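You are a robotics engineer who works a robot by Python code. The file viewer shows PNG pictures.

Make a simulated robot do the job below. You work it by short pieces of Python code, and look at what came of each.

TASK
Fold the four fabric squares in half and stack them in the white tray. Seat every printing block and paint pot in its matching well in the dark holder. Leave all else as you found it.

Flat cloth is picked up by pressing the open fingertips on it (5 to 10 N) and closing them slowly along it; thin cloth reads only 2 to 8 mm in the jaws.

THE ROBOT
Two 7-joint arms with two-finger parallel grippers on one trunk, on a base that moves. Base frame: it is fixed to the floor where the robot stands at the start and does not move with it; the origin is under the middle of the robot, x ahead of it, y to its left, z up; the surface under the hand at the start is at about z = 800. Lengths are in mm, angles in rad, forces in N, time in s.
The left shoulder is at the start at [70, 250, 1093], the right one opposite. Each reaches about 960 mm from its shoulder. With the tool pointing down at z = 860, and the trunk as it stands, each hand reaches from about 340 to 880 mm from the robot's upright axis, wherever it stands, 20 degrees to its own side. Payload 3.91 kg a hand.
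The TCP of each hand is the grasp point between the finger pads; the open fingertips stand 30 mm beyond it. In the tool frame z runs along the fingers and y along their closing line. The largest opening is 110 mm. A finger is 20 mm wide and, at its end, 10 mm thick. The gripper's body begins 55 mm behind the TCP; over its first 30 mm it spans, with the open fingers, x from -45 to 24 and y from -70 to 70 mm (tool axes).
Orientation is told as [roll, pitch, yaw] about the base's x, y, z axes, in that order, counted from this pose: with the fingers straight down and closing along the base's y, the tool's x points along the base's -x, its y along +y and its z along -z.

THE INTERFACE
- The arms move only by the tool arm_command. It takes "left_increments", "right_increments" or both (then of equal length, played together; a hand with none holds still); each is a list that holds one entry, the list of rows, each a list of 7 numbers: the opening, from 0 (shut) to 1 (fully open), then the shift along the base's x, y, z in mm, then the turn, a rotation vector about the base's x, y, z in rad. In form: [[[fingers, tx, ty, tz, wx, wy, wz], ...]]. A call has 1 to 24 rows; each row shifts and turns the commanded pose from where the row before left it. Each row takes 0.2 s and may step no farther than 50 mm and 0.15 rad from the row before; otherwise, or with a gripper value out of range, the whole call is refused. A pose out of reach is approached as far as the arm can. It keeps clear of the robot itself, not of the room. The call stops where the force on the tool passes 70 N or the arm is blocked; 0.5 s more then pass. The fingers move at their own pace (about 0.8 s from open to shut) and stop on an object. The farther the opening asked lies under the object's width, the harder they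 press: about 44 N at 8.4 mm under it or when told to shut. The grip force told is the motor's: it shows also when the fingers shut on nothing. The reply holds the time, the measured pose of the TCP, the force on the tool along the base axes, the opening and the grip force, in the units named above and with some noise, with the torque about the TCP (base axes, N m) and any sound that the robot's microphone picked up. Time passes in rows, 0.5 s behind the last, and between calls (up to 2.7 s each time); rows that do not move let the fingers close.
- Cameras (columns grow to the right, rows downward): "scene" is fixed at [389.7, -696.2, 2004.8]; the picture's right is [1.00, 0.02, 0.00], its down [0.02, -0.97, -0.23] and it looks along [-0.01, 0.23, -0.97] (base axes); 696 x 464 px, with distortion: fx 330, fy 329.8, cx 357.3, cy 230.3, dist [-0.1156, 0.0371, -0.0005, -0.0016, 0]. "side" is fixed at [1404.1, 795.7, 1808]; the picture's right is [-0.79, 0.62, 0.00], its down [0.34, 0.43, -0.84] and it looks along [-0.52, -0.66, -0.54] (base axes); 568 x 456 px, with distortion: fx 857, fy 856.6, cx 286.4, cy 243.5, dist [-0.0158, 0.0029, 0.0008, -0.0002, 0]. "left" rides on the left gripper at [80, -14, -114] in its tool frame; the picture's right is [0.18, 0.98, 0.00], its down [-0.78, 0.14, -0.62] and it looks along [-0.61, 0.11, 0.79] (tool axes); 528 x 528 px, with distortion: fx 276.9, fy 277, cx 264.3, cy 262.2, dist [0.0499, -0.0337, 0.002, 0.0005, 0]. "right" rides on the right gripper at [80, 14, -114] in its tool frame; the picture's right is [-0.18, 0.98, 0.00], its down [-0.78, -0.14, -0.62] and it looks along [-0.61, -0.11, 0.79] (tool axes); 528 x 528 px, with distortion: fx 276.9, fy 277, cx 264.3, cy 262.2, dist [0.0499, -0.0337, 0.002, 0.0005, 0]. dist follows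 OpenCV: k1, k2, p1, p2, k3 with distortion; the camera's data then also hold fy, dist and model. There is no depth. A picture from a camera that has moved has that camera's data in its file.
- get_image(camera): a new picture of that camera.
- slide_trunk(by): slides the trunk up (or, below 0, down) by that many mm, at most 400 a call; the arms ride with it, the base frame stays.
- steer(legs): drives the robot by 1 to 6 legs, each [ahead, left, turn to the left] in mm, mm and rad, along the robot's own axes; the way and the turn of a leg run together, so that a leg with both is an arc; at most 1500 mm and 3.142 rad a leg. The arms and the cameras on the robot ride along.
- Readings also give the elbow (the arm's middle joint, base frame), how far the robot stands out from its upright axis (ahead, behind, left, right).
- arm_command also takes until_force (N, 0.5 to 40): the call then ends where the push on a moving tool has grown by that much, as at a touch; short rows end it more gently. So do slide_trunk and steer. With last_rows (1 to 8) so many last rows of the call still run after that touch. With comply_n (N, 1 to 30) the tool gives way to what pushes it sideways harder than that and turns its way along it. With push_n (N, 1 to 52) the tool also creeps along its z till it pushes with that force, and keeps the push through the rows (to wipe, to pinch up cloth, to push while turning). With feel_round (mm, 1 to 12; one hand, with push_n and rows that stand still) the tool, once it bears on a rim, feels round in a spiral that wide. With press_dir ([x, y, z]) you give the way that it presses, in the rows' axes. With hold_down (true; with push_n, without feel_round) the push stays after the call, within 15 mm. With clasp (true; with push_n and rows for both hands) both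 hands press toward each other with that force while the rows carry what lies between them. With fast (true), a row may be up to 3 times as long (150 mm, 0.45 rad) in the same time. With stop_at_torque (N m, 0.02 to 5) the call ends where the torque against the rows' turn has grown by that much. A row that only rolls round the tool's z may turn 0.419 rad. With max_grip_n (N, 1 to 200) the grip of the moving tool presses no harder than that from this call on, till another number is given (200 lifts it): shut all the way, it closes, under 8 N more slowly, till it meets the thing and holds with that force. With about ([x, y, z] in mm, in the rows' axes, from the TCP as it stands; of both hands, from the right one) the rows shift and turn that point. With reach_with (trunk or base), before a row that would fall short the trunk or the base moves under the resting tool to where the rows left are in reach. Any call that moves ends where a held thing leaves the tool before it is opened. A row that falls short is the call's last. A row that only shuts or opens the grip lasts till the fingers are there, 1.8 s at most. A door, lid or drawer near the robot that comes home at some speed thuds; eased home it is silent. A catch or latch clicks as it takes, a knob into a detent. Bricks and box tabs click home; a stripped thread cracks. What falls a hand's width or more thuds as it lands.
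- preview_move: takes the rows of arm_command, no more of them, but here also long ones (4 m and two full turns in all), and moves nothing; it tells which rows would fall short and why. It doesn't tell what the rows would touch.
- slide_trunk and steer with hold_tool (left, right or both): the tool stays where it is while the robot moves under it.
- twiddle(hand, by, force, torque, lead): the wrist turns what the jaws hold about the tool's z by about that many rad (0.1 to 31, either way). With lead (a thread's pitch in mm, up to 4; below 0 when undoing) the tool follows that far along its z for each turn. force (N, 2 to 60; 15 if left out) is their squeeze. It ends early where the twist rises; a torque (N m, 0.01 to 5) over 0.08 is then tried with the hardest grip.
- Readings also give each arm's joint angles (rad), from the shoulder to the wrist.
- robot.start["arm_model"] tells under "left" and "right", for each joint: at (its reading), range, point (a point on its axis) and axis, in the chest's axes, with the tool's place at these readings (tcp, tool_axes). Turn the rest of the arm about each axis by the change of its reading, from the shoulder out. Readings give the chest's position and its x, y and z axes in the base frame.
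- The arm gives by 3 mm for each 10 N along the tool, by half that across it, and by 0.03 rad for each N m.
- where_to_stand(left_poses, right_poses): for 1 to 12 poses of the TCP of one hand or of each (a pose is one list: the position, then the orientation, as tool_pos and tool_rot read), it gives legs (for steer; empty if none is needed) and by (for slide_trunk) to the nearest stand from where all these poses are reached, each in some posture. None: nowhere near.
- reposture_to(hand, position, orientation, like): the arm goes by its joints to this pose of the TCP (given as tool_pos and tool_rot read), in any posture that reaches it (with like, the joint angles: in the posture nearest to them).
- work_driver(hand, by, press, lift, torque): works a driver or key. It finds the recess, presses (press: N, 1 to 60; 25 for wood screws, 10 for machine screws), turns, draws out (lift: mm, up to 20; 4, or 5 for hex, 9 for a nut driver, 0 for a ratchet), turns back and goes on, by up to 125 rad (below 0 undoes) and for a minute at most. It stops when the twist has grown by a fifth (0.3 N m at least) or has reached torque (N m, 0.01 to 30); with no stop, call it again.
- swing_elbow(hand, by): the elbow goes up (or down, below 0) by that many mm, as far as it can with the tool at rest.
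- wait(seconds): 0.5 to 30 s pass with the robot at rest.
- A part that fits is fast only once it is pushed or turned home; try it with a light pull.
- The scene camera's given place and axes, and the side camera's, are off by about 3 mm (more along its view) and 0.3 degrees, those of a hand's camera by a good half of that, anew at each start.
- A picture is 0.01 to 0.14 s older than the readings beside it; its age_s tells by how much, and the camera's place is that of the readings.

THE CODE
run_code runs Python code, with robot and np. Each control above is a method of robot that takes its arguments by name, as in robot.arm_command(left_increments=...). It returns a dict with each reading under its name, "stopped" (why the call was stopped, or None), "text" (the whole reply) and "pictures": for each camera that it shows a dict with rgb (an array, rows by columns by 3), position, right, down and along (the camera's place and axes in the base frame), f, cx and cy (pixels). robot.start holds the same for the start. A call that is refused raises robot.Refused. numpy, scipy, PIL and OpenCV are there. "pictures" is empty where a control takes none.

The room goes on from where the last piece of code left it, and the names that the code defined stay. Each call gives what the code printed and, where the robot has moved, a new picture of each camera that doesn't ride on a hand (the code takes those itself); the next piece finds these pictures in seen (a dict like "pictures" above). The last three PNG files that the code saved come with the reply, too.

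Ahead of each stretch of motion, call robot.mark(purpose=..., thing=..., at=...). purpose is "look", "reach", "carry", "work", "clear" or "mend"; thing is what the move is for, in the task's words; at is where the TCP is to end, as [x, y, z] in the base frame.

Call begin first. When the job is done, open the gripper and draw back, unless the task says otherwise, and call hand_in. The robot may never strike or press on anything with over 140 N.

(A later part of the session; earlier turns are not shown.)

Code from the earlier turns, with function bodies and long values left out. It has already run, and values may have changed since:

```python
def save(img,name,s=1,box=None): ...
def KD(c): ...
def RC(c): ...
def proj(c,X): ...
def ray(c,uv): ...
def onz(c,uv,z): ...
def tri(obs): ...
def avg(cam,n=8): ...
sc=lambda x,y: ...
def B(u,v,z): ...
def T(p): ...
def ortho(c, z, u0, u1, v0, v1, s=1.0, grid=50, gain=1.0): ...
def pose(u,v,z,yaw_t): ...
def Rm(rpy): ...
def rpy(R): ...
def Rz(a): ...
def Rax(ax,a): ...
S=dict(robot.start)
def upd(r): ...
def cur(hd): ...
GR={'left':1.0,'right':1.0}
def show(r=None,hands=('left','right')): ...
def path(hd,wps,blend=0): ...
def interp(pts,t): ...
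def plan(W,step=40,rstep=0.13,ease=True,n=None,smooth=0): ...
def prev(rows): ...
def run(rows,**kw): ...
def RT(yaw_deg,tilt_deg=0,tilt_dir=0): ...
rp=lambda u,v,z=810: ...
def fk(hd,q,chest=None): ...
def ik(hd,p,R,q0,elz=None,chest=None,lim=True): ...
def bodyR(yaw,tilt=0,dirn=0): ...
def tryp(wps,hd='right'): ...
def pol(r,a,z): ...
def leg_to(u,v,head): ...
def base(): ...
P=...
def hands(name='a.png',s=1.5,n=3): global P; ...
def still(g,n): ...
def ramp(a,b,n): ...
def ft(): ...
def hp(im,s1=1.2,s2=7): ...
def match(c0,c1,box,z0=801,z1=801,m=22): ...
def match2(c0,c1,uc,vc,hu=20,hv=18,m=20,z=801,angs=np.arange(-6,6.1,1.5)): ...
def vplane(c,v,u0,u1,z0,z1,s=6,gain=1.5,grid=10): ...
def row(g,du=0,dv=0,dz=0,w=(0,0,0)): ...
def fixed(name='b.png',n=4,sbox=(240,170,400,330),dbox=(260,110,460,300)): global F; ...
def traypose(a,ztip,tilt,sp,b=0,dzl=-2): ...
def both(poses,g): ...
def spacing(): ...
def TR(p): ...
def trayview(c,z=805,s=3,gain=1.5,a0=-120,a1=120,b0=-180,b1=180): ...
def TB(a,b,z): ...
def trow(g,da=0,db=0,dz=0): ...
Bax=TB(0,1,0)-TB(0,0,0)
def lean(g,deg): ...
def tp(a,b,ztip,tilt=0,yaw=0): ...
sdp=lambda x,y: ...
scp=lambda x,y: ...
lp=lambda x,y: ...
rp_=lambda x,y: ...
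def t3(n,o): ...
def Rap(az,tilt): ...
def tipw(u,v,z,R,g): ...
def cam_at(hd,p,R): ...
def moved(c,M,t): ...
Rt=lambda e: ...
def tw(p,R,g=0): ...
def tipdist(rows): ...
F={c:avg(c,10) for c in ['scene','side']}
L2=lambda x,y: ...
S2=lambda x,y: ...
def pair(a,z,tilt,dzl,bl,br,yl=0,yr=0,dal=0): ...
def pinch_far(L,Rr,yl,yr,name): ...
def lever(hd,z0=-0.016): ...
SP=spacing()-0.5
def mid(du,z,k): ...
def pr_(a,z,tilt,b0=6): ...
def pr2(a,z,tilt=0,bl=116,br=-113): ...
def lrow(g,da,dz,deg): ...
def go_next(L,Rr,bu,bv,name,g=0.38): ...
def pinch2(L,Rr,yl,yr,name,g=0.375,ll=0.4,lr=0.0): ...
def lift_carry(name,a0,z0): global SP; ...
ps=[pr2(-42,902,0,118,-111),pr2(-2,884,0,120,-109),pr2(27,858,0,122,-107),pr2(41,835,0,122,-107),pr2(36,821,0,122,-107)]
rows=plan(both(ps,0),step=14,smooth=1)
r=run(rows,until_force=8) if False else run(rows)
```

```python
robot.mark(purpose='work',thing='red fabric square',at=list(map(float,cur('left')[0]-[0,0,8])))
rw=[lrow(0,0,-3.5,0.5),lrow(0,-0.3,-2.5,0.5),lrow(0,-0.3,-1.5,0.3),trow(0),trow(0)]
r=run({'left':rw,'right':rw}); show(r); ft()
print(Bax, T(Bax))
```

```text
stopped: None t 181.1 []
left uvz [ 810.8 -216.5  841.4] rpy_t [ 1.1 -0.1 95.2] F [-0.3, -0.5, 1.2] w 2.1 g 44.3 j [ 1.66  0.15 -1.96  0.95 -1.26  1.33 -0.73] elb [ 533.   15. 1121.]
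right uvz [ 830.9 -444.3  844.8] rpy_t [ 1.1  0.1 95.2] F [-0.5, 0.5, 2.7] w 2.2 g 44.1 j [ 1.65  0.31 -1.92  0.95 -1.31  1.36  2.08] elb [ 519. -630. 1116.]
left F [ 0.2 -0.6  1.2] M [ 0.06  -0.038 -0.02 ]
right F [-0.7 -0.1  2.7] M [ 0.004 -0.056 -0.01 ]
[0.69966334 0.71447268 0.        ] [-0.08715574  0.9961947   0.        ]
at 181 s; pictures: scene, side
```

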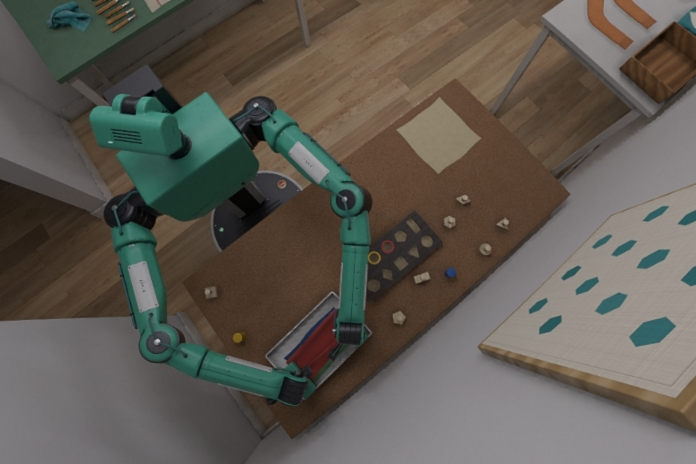

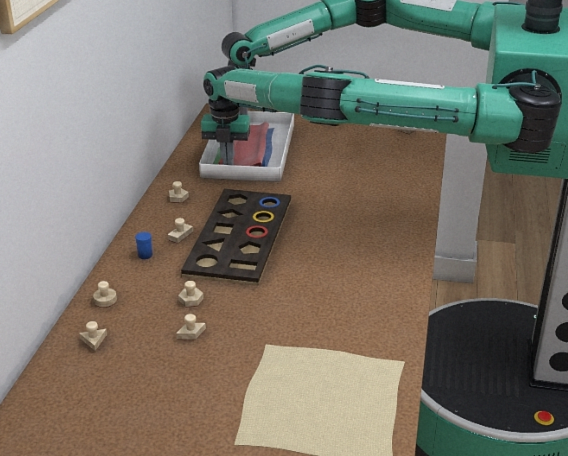

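```python
gs=(0.07,0.11,0.15,0.19,0.23,0.27)
rl=[trow(0,0,0,-2.2),trow(0)]+[trow(g,2.4) for g in gs]+[trow(0.27)]
rr=[trow(0,0,0,-1.0),trow(0)]+[trow(g,2.4) for g in gs]+[trow(0.27)]
r=run({'left':rl,'right':rr}); show(r); ft()
hands(); fixed(sbox=(250,270,390,410),dbox=(170,40,340,200))
save(np.hstack([trayview(P[c],815,2.5,1.5) for c in ('left','right')]),'c.png')
```

```text
stopped: None t 183.2 []
left uvz [ 824.9 -215.4  840.2] rpy_t [ 1.3  0.  95.2] F [-1.0, -0.1, 3.2] w 29.5 g 0.1 j [ 1.64  0.12 -1.95  0.85 -1.25  1.35 -0.79] elb [ 535.    2. 1113.]
right uvz [ 844.9 -442.5  842.5] rpy_t [ 1.3  0.  95.3] F [-0.5, 1.1, 3.5] w 30.0 g 0.1 j [ 1.62  0.27 -1.91  0.85 -1.3   1.38  2.02] elb [ 523. -613. 1108.]
left F [-0.6 -0.8  3.2] M [ 0.035  0.01  -0.02 ]
right F [-1.2  0.3  3.5] M [ 0.014  0.001 -0.01 ]
at 183 s; pictures: scene, side, a.png, b.png, c.png
```

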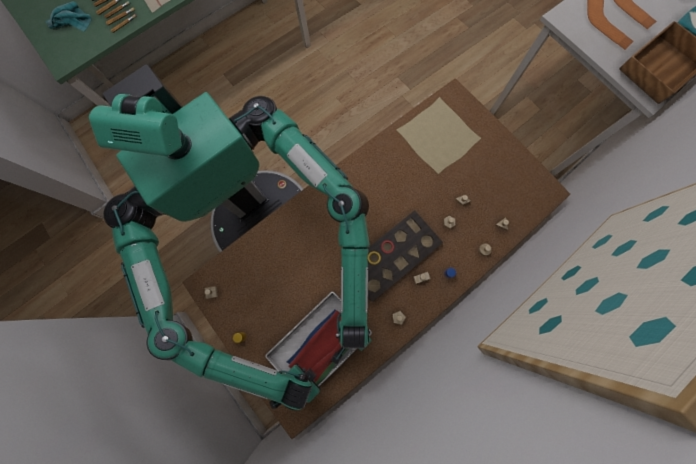

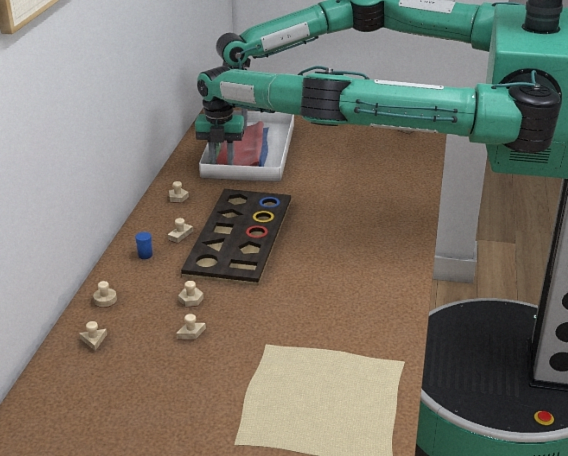

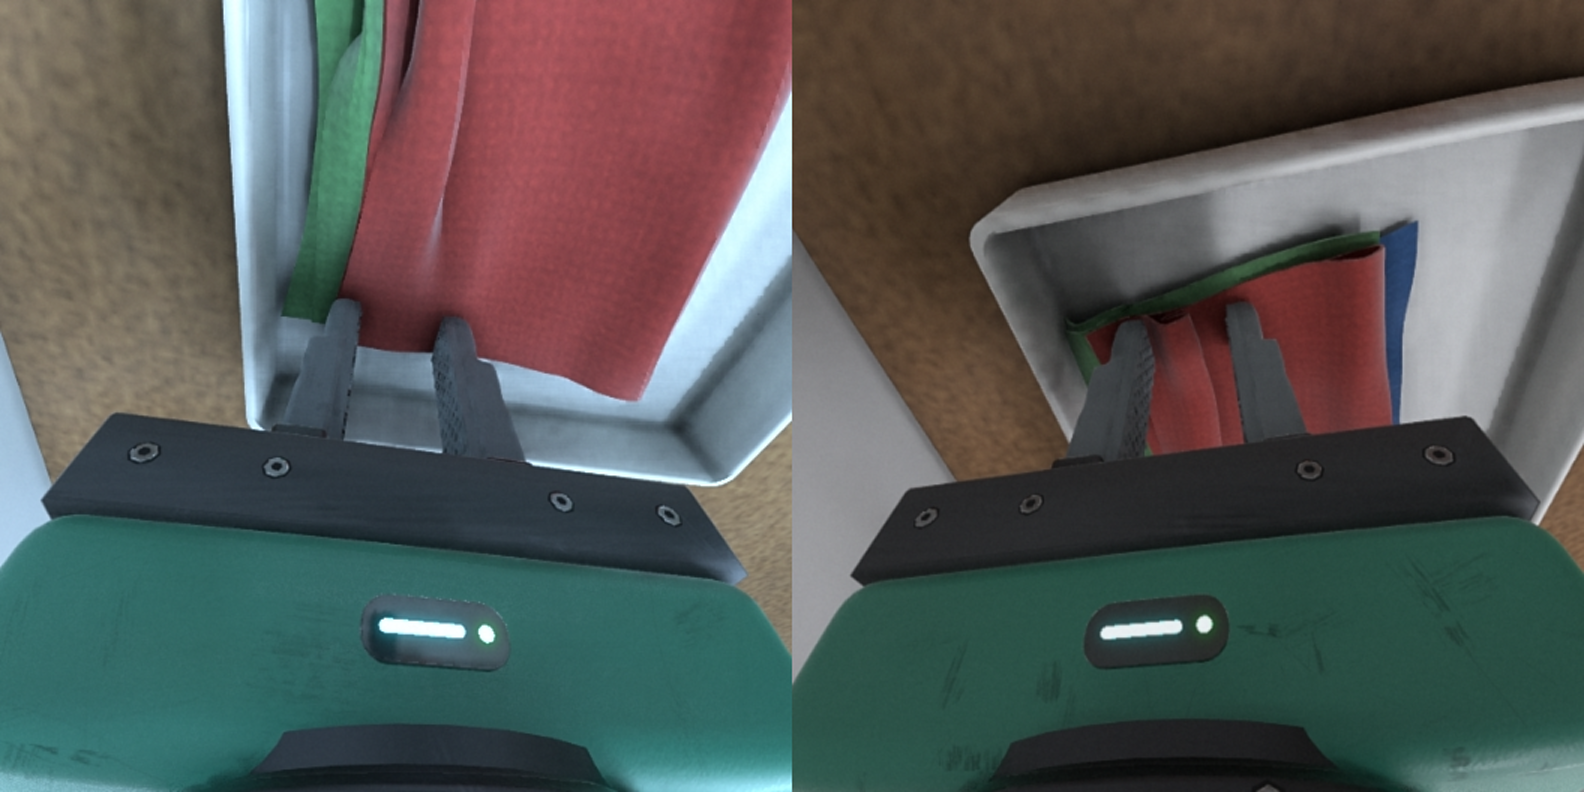

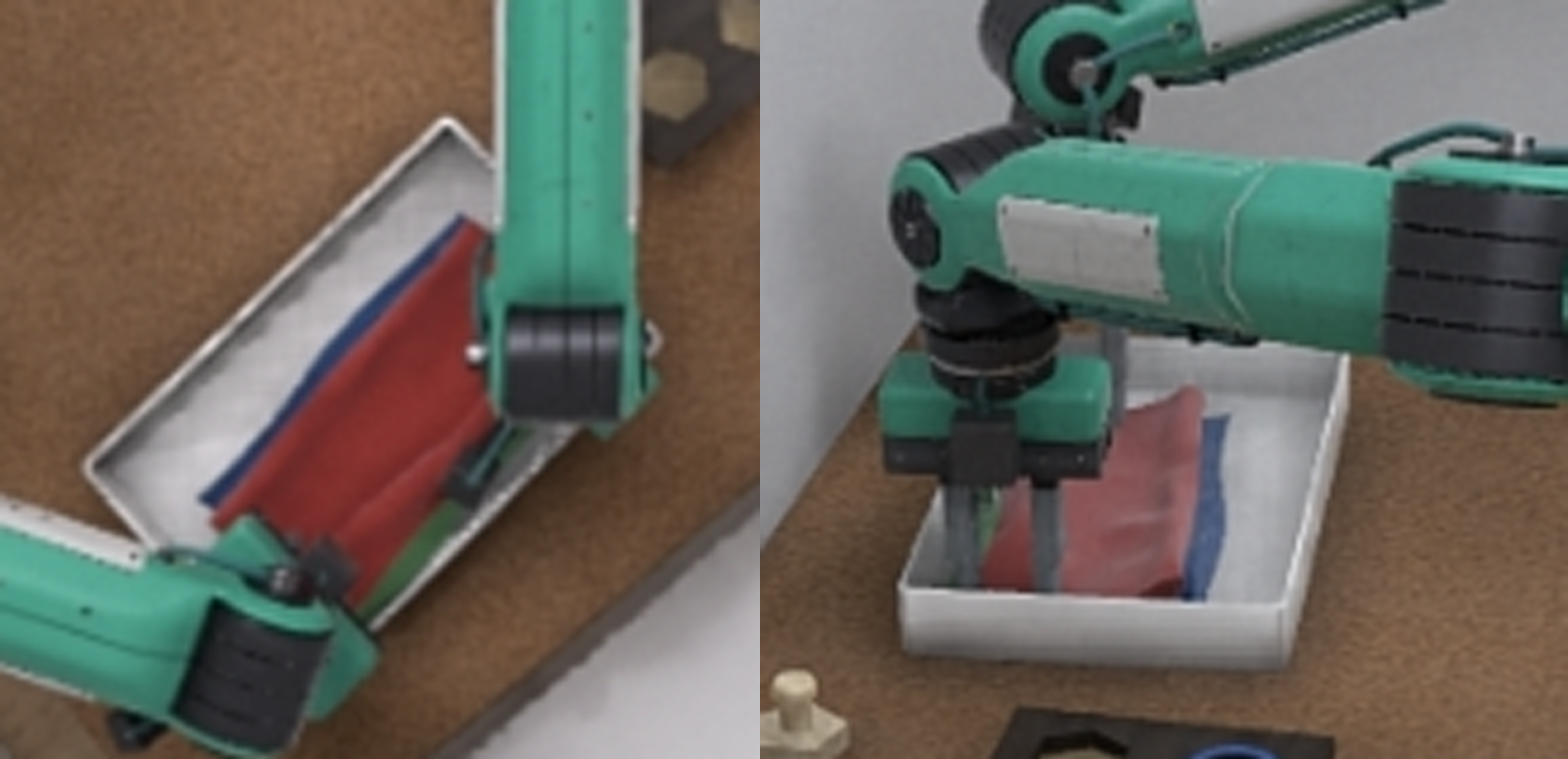

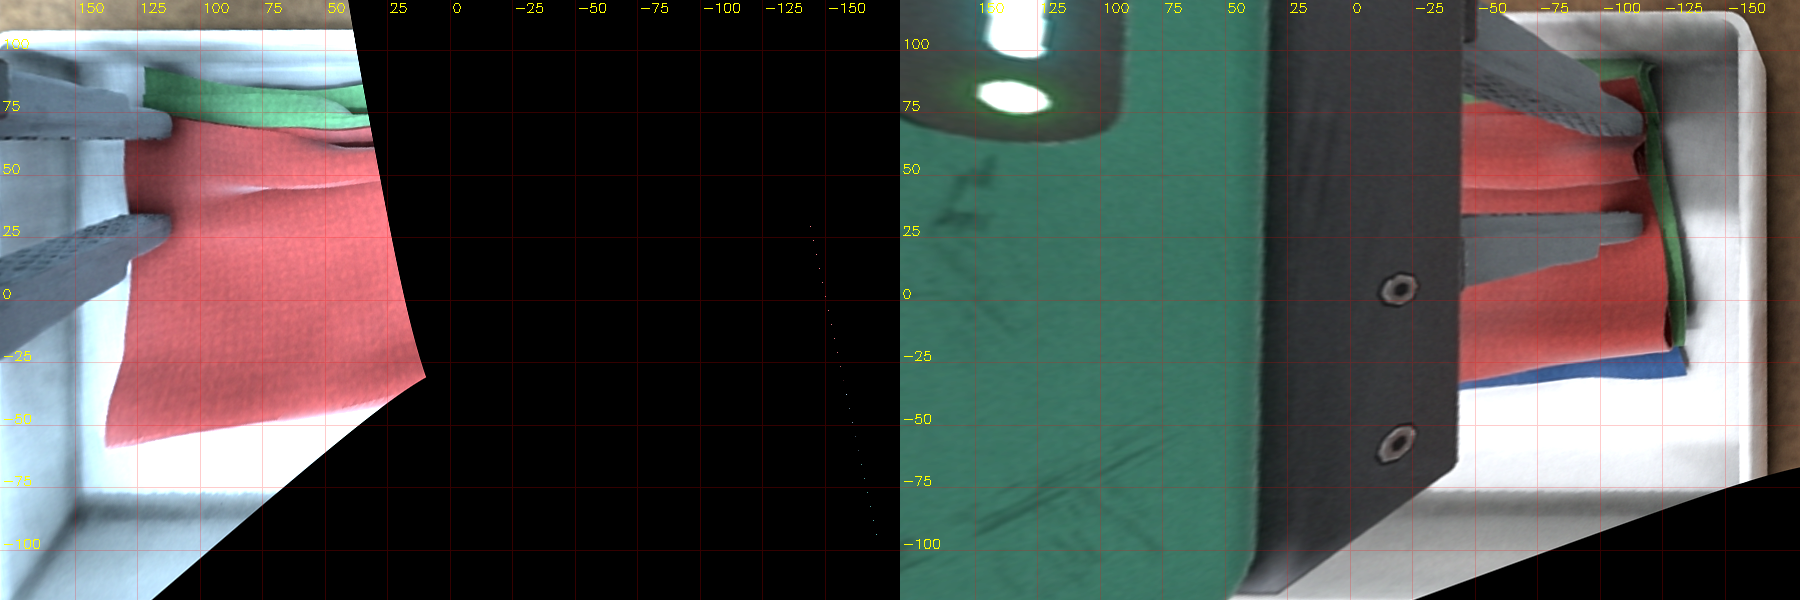

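```python
S['_thing']='red fabric square'
go_next((548,645),(550,420),10,555,'cream fabric square')
```

```text
stopped: None t 190.6 []
left uvz [540.1 661.5 913.6] rpy_t [-0.3  0.  91.2] F [-0.5, -0.6, 1.0] w 41.3 g 0.0 j [ 1.94  0.51 -1.98  1.88 -1.33  1.26 -0.3 ] elb [ 405.  991. 1212.]
right uvz [546.5 436.3 915.2] rpy_t [-0.1  0.2 90.9] F [0.0, 0.2, 0.2] w 41.0 g 0.0 j [ 1.91  0.6  -1.95  1.9  -1.37  1.31  2.79] elb [ 404.  104. 1197.]
(array([  4. , 554.2]), 1.04)
at 191 s; pictures: scene, side, c.png, a.png, b.png
```

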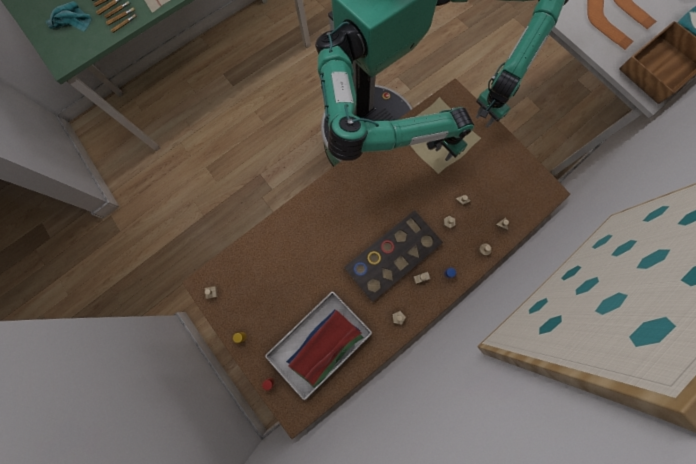

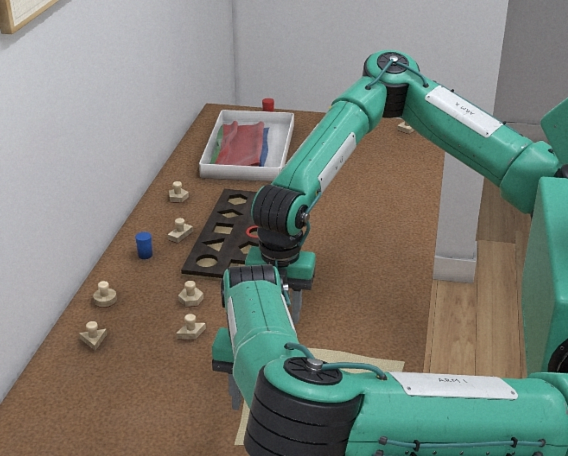

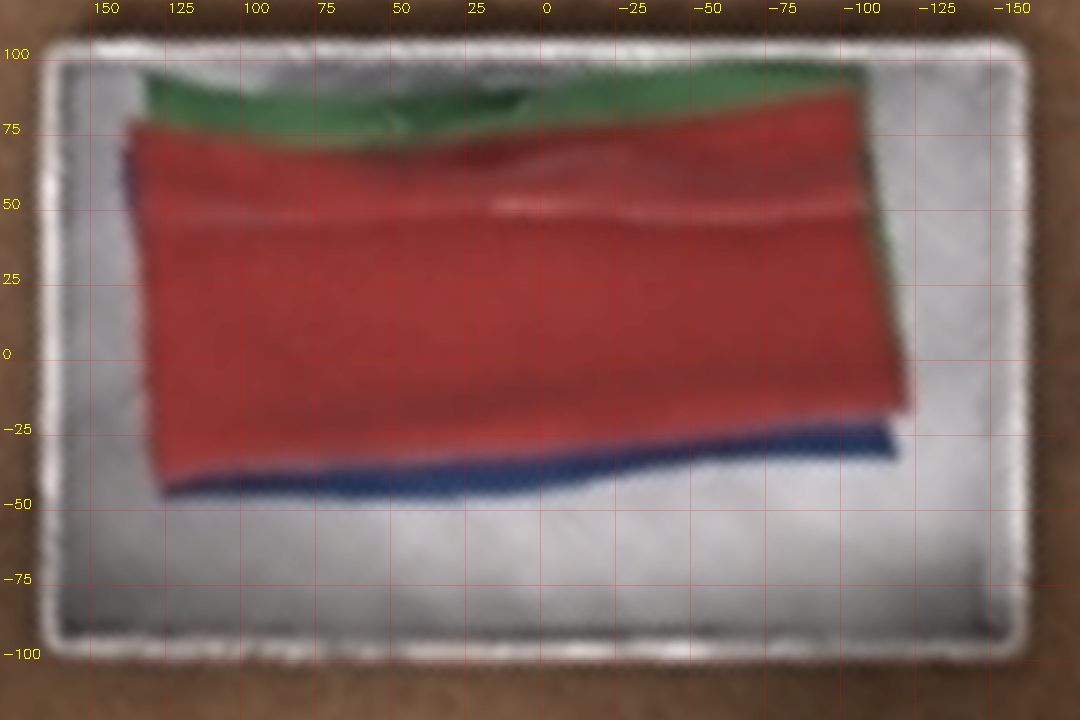

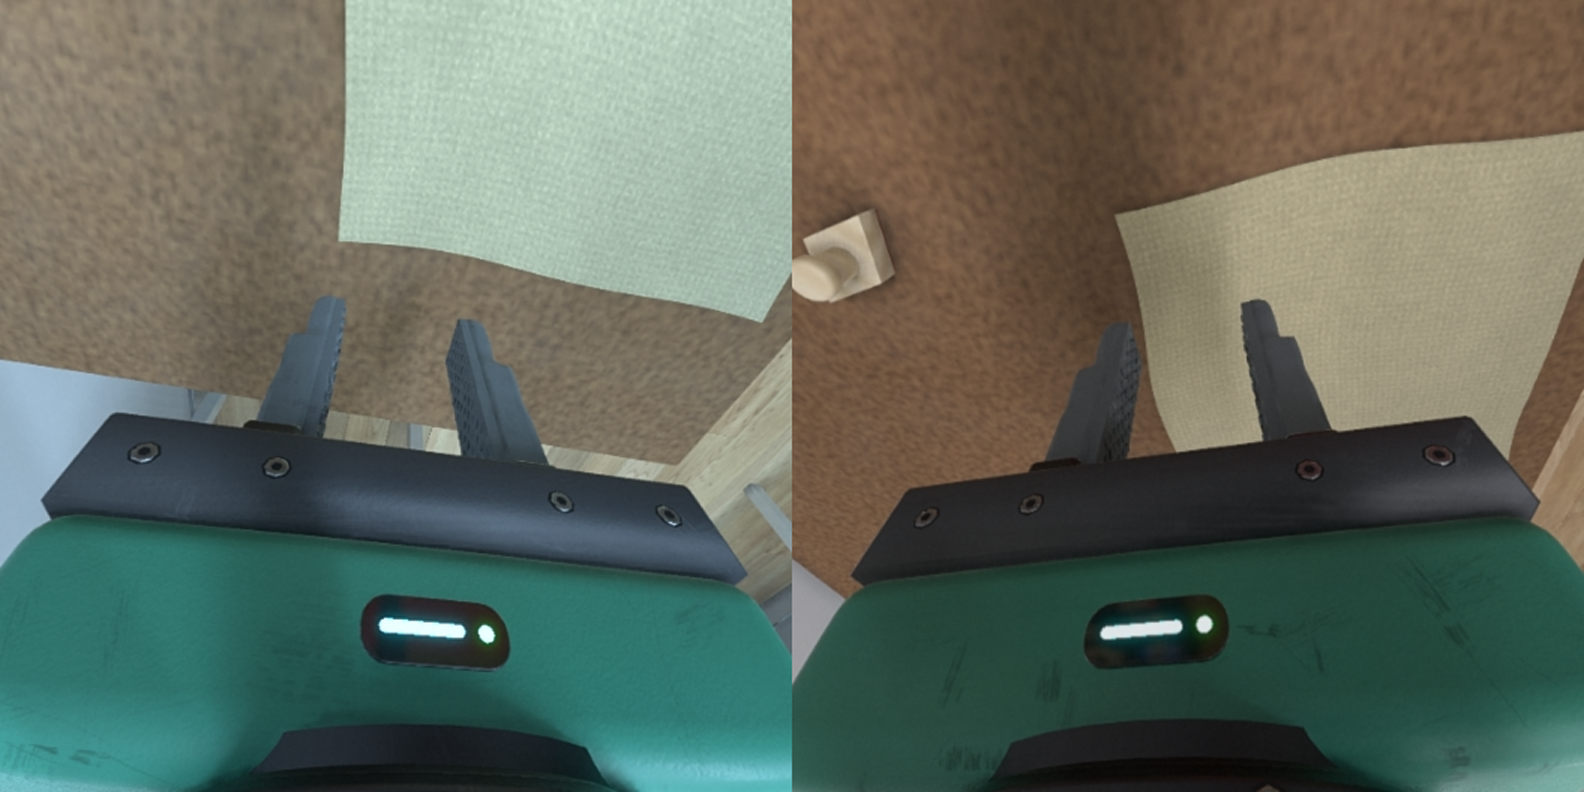

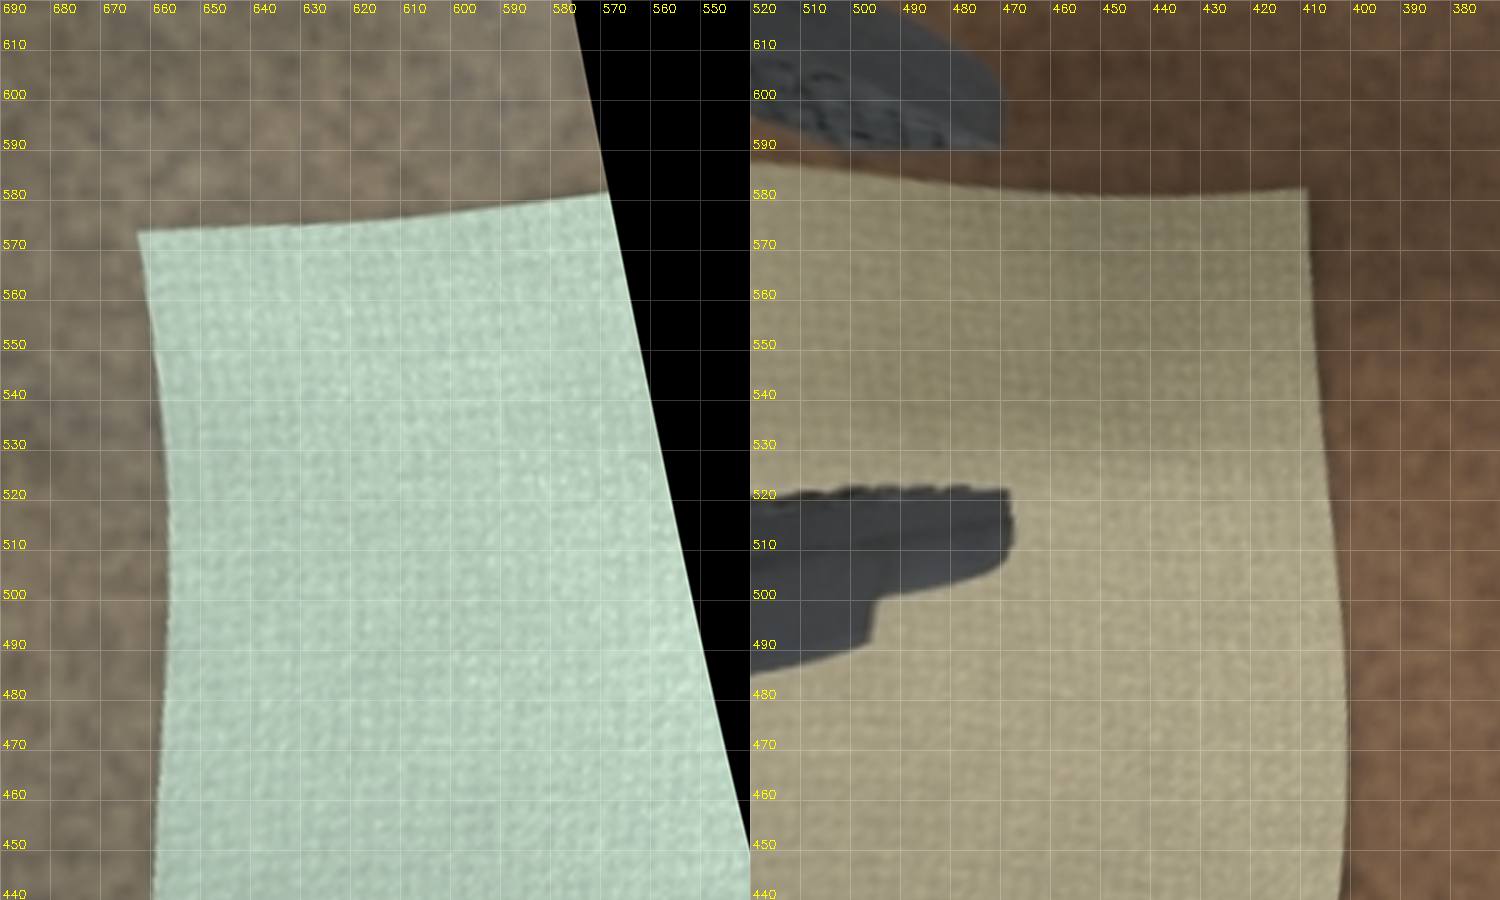

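```python
pinch2((548,649),(555,417),92.5,92.5,'cream fabric square')
```

```text
left F [1.3 0.9 7.9] M [ 0.098  0.114 -0.03 ]
right F [-1.1 -1.7  7. ] M [-0.068  0.059  0.01 ]
lever {'left': -15.6, 'right': -7.0}
left F [0.8 1.6 7.6] M [ 0.067  0.048 -0.01 ]
right F [-1.4 -2.2  7.2] M [-0.084  0.072  0.01 ]
lever {'left': -5.6, 'right': -7.3}
stopped: None t 198.1 []
left uvz [548.2 648.5 828.8] rpy_t [ 0.6  0.1 92.5] F [-1.4, -0.5, 5.8] w 2.1 g 44.0 j [ 1.8   0.44 -2.05  1.81 -1.44  1.16 -0.26] elb [ 429.  969. 1167.]
right uvz [554.2 416.7 830.7] rpy_t [ 0.  -0.1 92.4] F [-0.1, 2.4, 8.7] w 2.1 g 43.6 j [ 1.77  0.61 -2.01  1.86 -1.5   1.21  2.75] elb [ 412.   97. 1150.]
left F [-0.5 -1.4  5.8] M [ 0.057  0.082 -0.02 ]
right F [-1.9  1.5  8.7] M [ 0.036  0.088 -0.04 ]
at 198 s; pictures: scene, side, a.png, b.png
```

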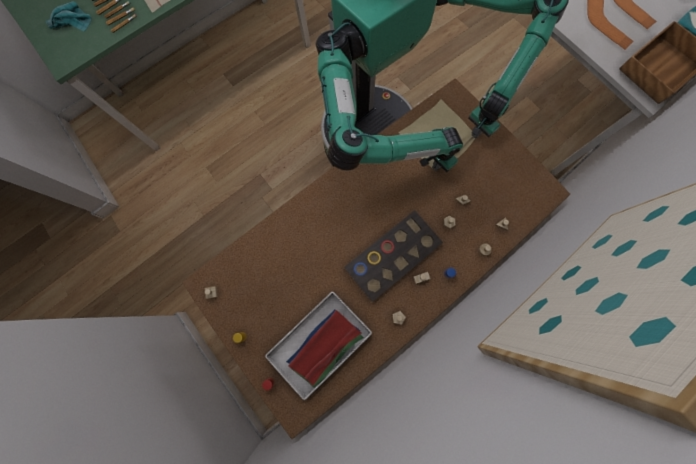

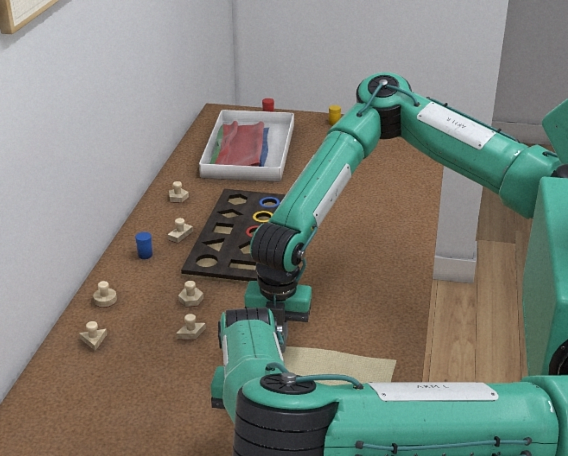

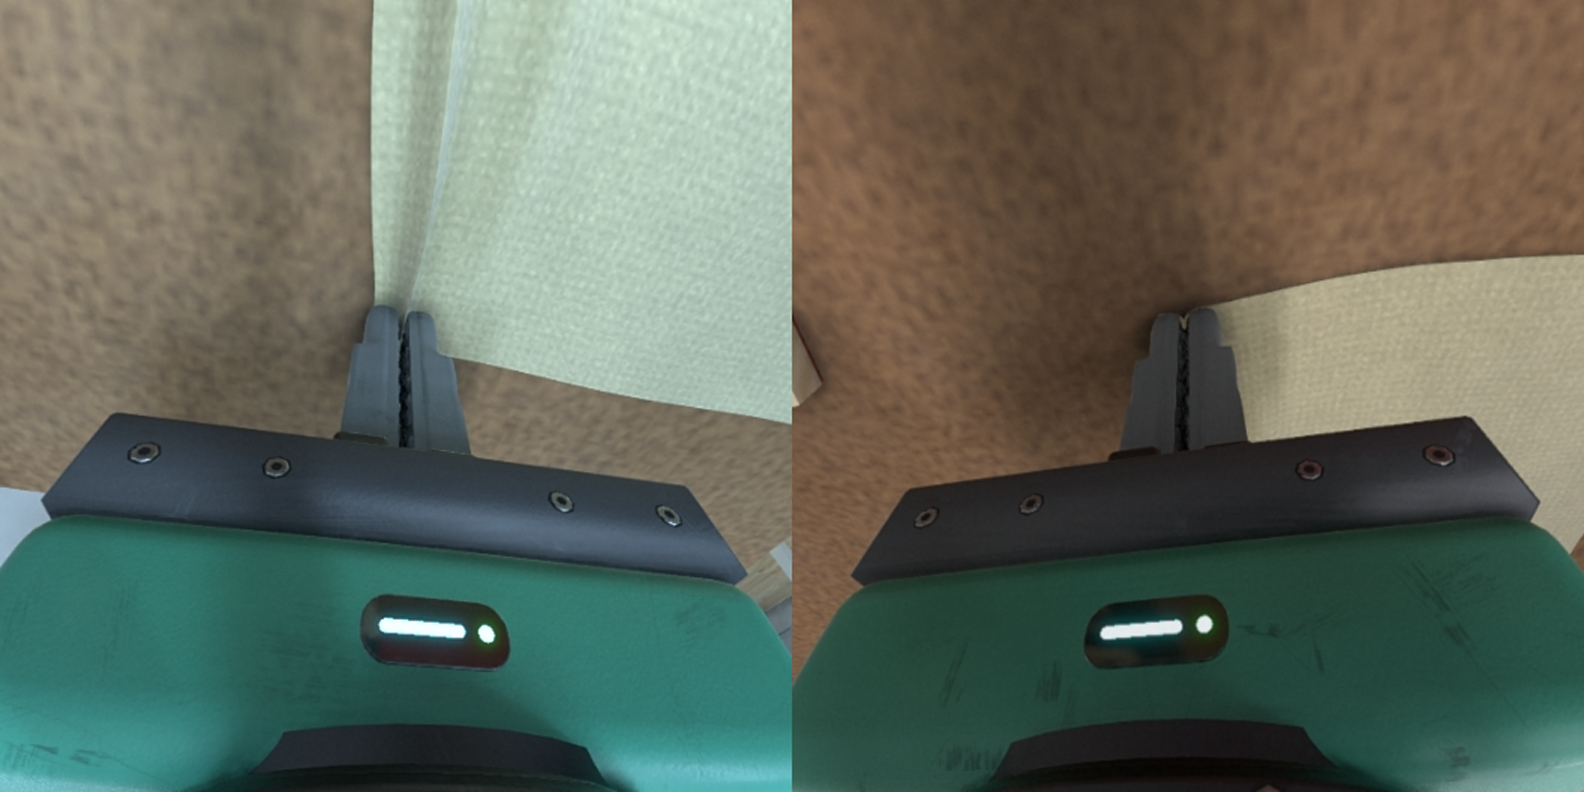

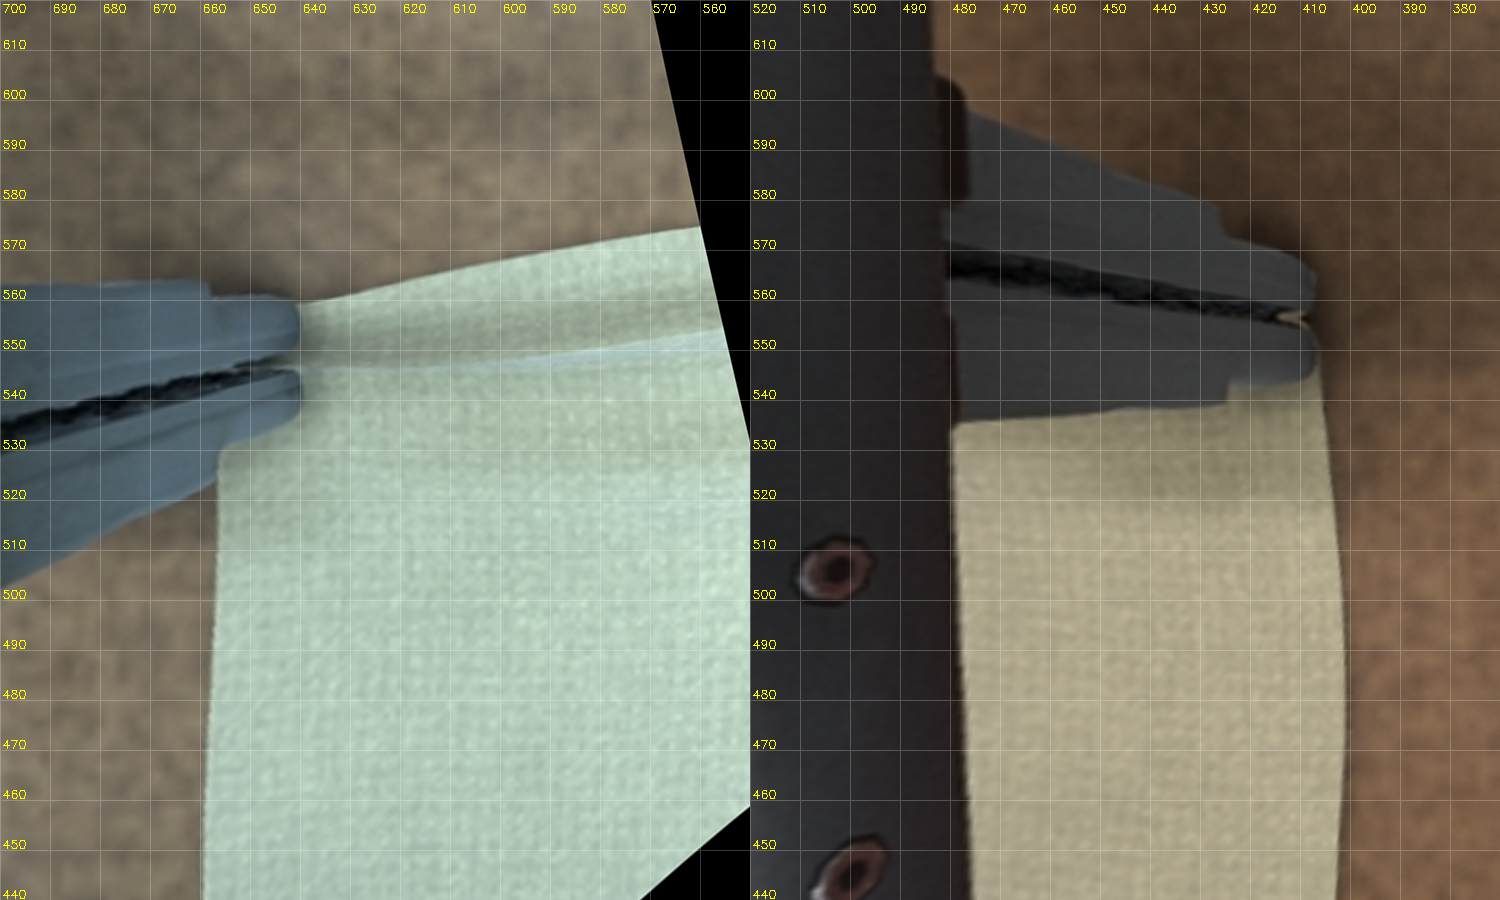

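```python
lift_carry('cream fabric square',62,1060); print(SP)
```

```text
stopped: None t 201.3 []
left uvz [ 526.2  580.4 1099. ] rpy_t [-2.7 -0.2 94.9] F [-0.5, -0.9, 0.6] w 2.1 g 43.9 j [ 2.17  0.34 -1.78  1.71 -1.07  1.5  -0.21] elb [ 387.  929. 1304.]
right uvz [ 547.4  349.4 1099.9] rpy_t [-2.7 -0.1 95.2] F [0.6, 0.6, 0.1] w 2.1 g 44.5 j [ 2.15  0.79 -1.8   1.83 -1.17  1.62  2.51] elb [ 330.   42. 1252.]
stopped: None t 206.2 []
left uvz [ 587.1 -251.6 1098.5] rpy_t [-2.7 -0.2 94.6] F [-0.4, -0.8, 1.0] w 2.1 g 44.4 j [ 2.17  0.34 -1.78  1.71 -1.07  1.5  -0.21] elb [ 449.   97. 1304.]
right uvz [ 606.6 -482.7 1099.8] rpy_t [-2.8 -0.1 95. ] F [0.3, 0.5, 0.0] w 2.1 g 44.2 j [ 2.15  0.79 -1.8   1.84 -1.17  1.62  2.51] elb [ 388. -789. 1252.]
(array([  60.4, -270.9]), 0.7)
stopped: None t 209.4 []
left uvz [ 829.  -216.5 1086.7] rpy_t [-15.8   0.   95.1] F [-1.2, -0.7, 0.8] w 2.1 g 43.8 j [ 1.99  0.16 -1.87  1.   -1.32  1.43 -0.69] elb [ 496.   27. 1249.]
right uvz [ 849.7 -447.6 1088.3] rpy_t [-15.9   0.   95. ] F [0.1, 0.4, -0.1] w 2.1 g 43.9 j [ 1.96  0.4  -1.81  1.06 -1.37  1.43  2.13] elb [ 486. -658. 1230.]
231.4525813609325
at 210 s; pictures: scene, side, a.png, b.png
```

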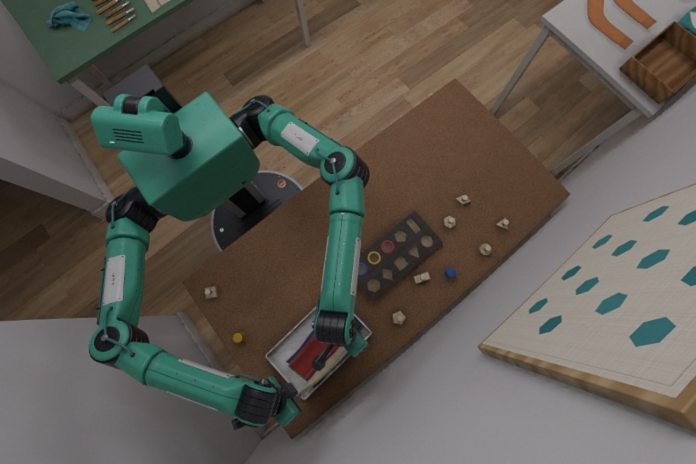

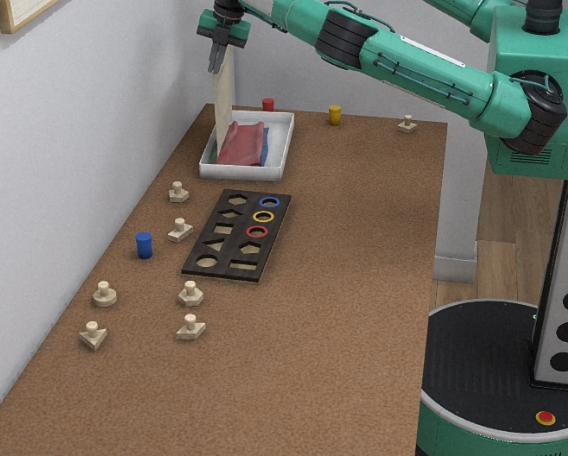

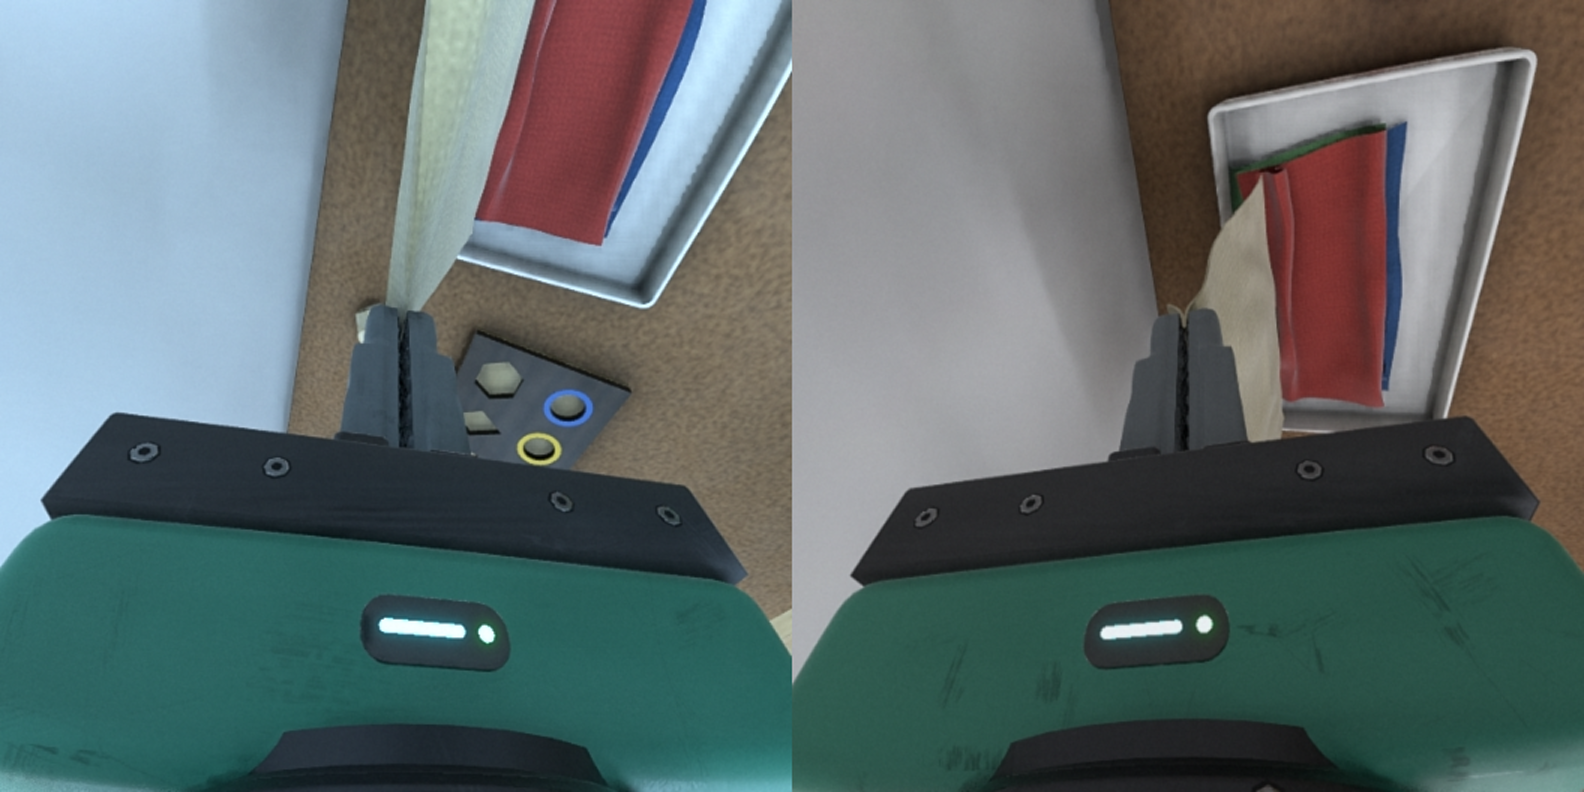

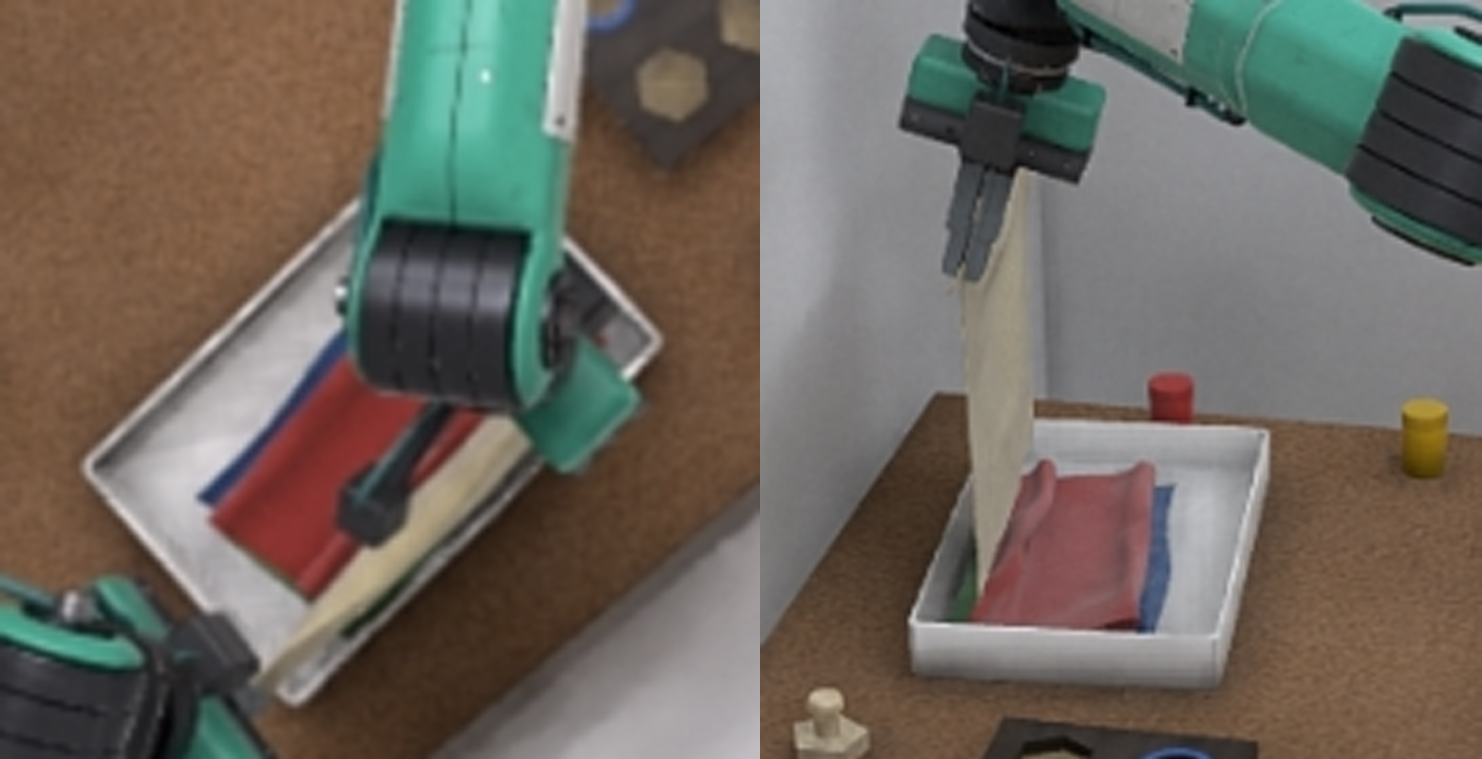

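```python
X,e=tri([(P['left'],(314.7,156.7)),(F['side'],(217.9,155.3))]); print(TR(X),e)
for z in (820,830,840):
    print(z,TR(onz(P['left'],[(314.7,156.7)],z)[0]).round(),TR(onz(P['right'],[(313.3,118.7)],z)[0]).round())
```

```text
[ 57.28431226 134.51015233 858.83506757] [array([-2.3, -0.2]), array([1.1, 0.1])]
820 [ 57. 144. 820.] [  69. -111.  820.]
830 [ 56. 142. 830.] [  68. -113.  830.]
840 [ 56. 139. 840.] [  66. -115.  840.]
at 210 s; pictures: none, as the robot has not moved
```

```python
ps=[pr_(65,1044,15,0),pr_(55,1030,14,-1),pr_(34,1011,12,-1),pr_(-18,962,6,0),pr_(-68,914,0,1)]
rows=plan(both(ps,0),step=16,smooth=1); print(len(rows['left']),tipdist(rows))
r=robot.preview_move(**{hd+'_increments':[v] for hd,v in rows.items()}); assert 'short' not in r['text'],r['text']
robot.mark(purpose='work',thing='cream fabric square',at=list(map(float,ps[-1]['left'][0])))
r=run(rows); show(r); ft()
hands(); fixed(sbox=(250,270,390,410),dbox=(170,40,340,200))
save(np.hstack([trayview(P[c],818,2.5,1.3) for c in ('left','right')]),'c.png')
```

```text
14 [232. 232. 231. 231. 231. 231. 231. 231. 231. 231. 231. 231. 231. 231.]
stopped: None t 213.6 []
left uvz [ 707.9 -230.5  942.3] rpy_t [-0.2  0.2 94.9] F [-0.2, -0.6, 0.7] w 2.1 g 44.2 j [ 1.87  0.28 -1.91  1.42 -1.25  1.37 -0.44] elb [ 504.   77. 1201.]
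right uvz [ 729.  -461.5  944.6] rpy_t [ 0.  0. 95.] F [0.0, 0.2, 0.3] w 2.1 g 43.7 j [ 1.85  0.6  -1.88  1.49 -1.34  1.44  2.34] elb [ 469. -727. 1180.]
left F [ 0.3 -0.5  0.7] M [ 0.071  0.005 -0.01 ]
right F [-0.2  0.1  0.3] M [ 0.003 -0.042 -0.02 ]
at 214 s; pictures: scene, side, a.png, b.png, c.png
```

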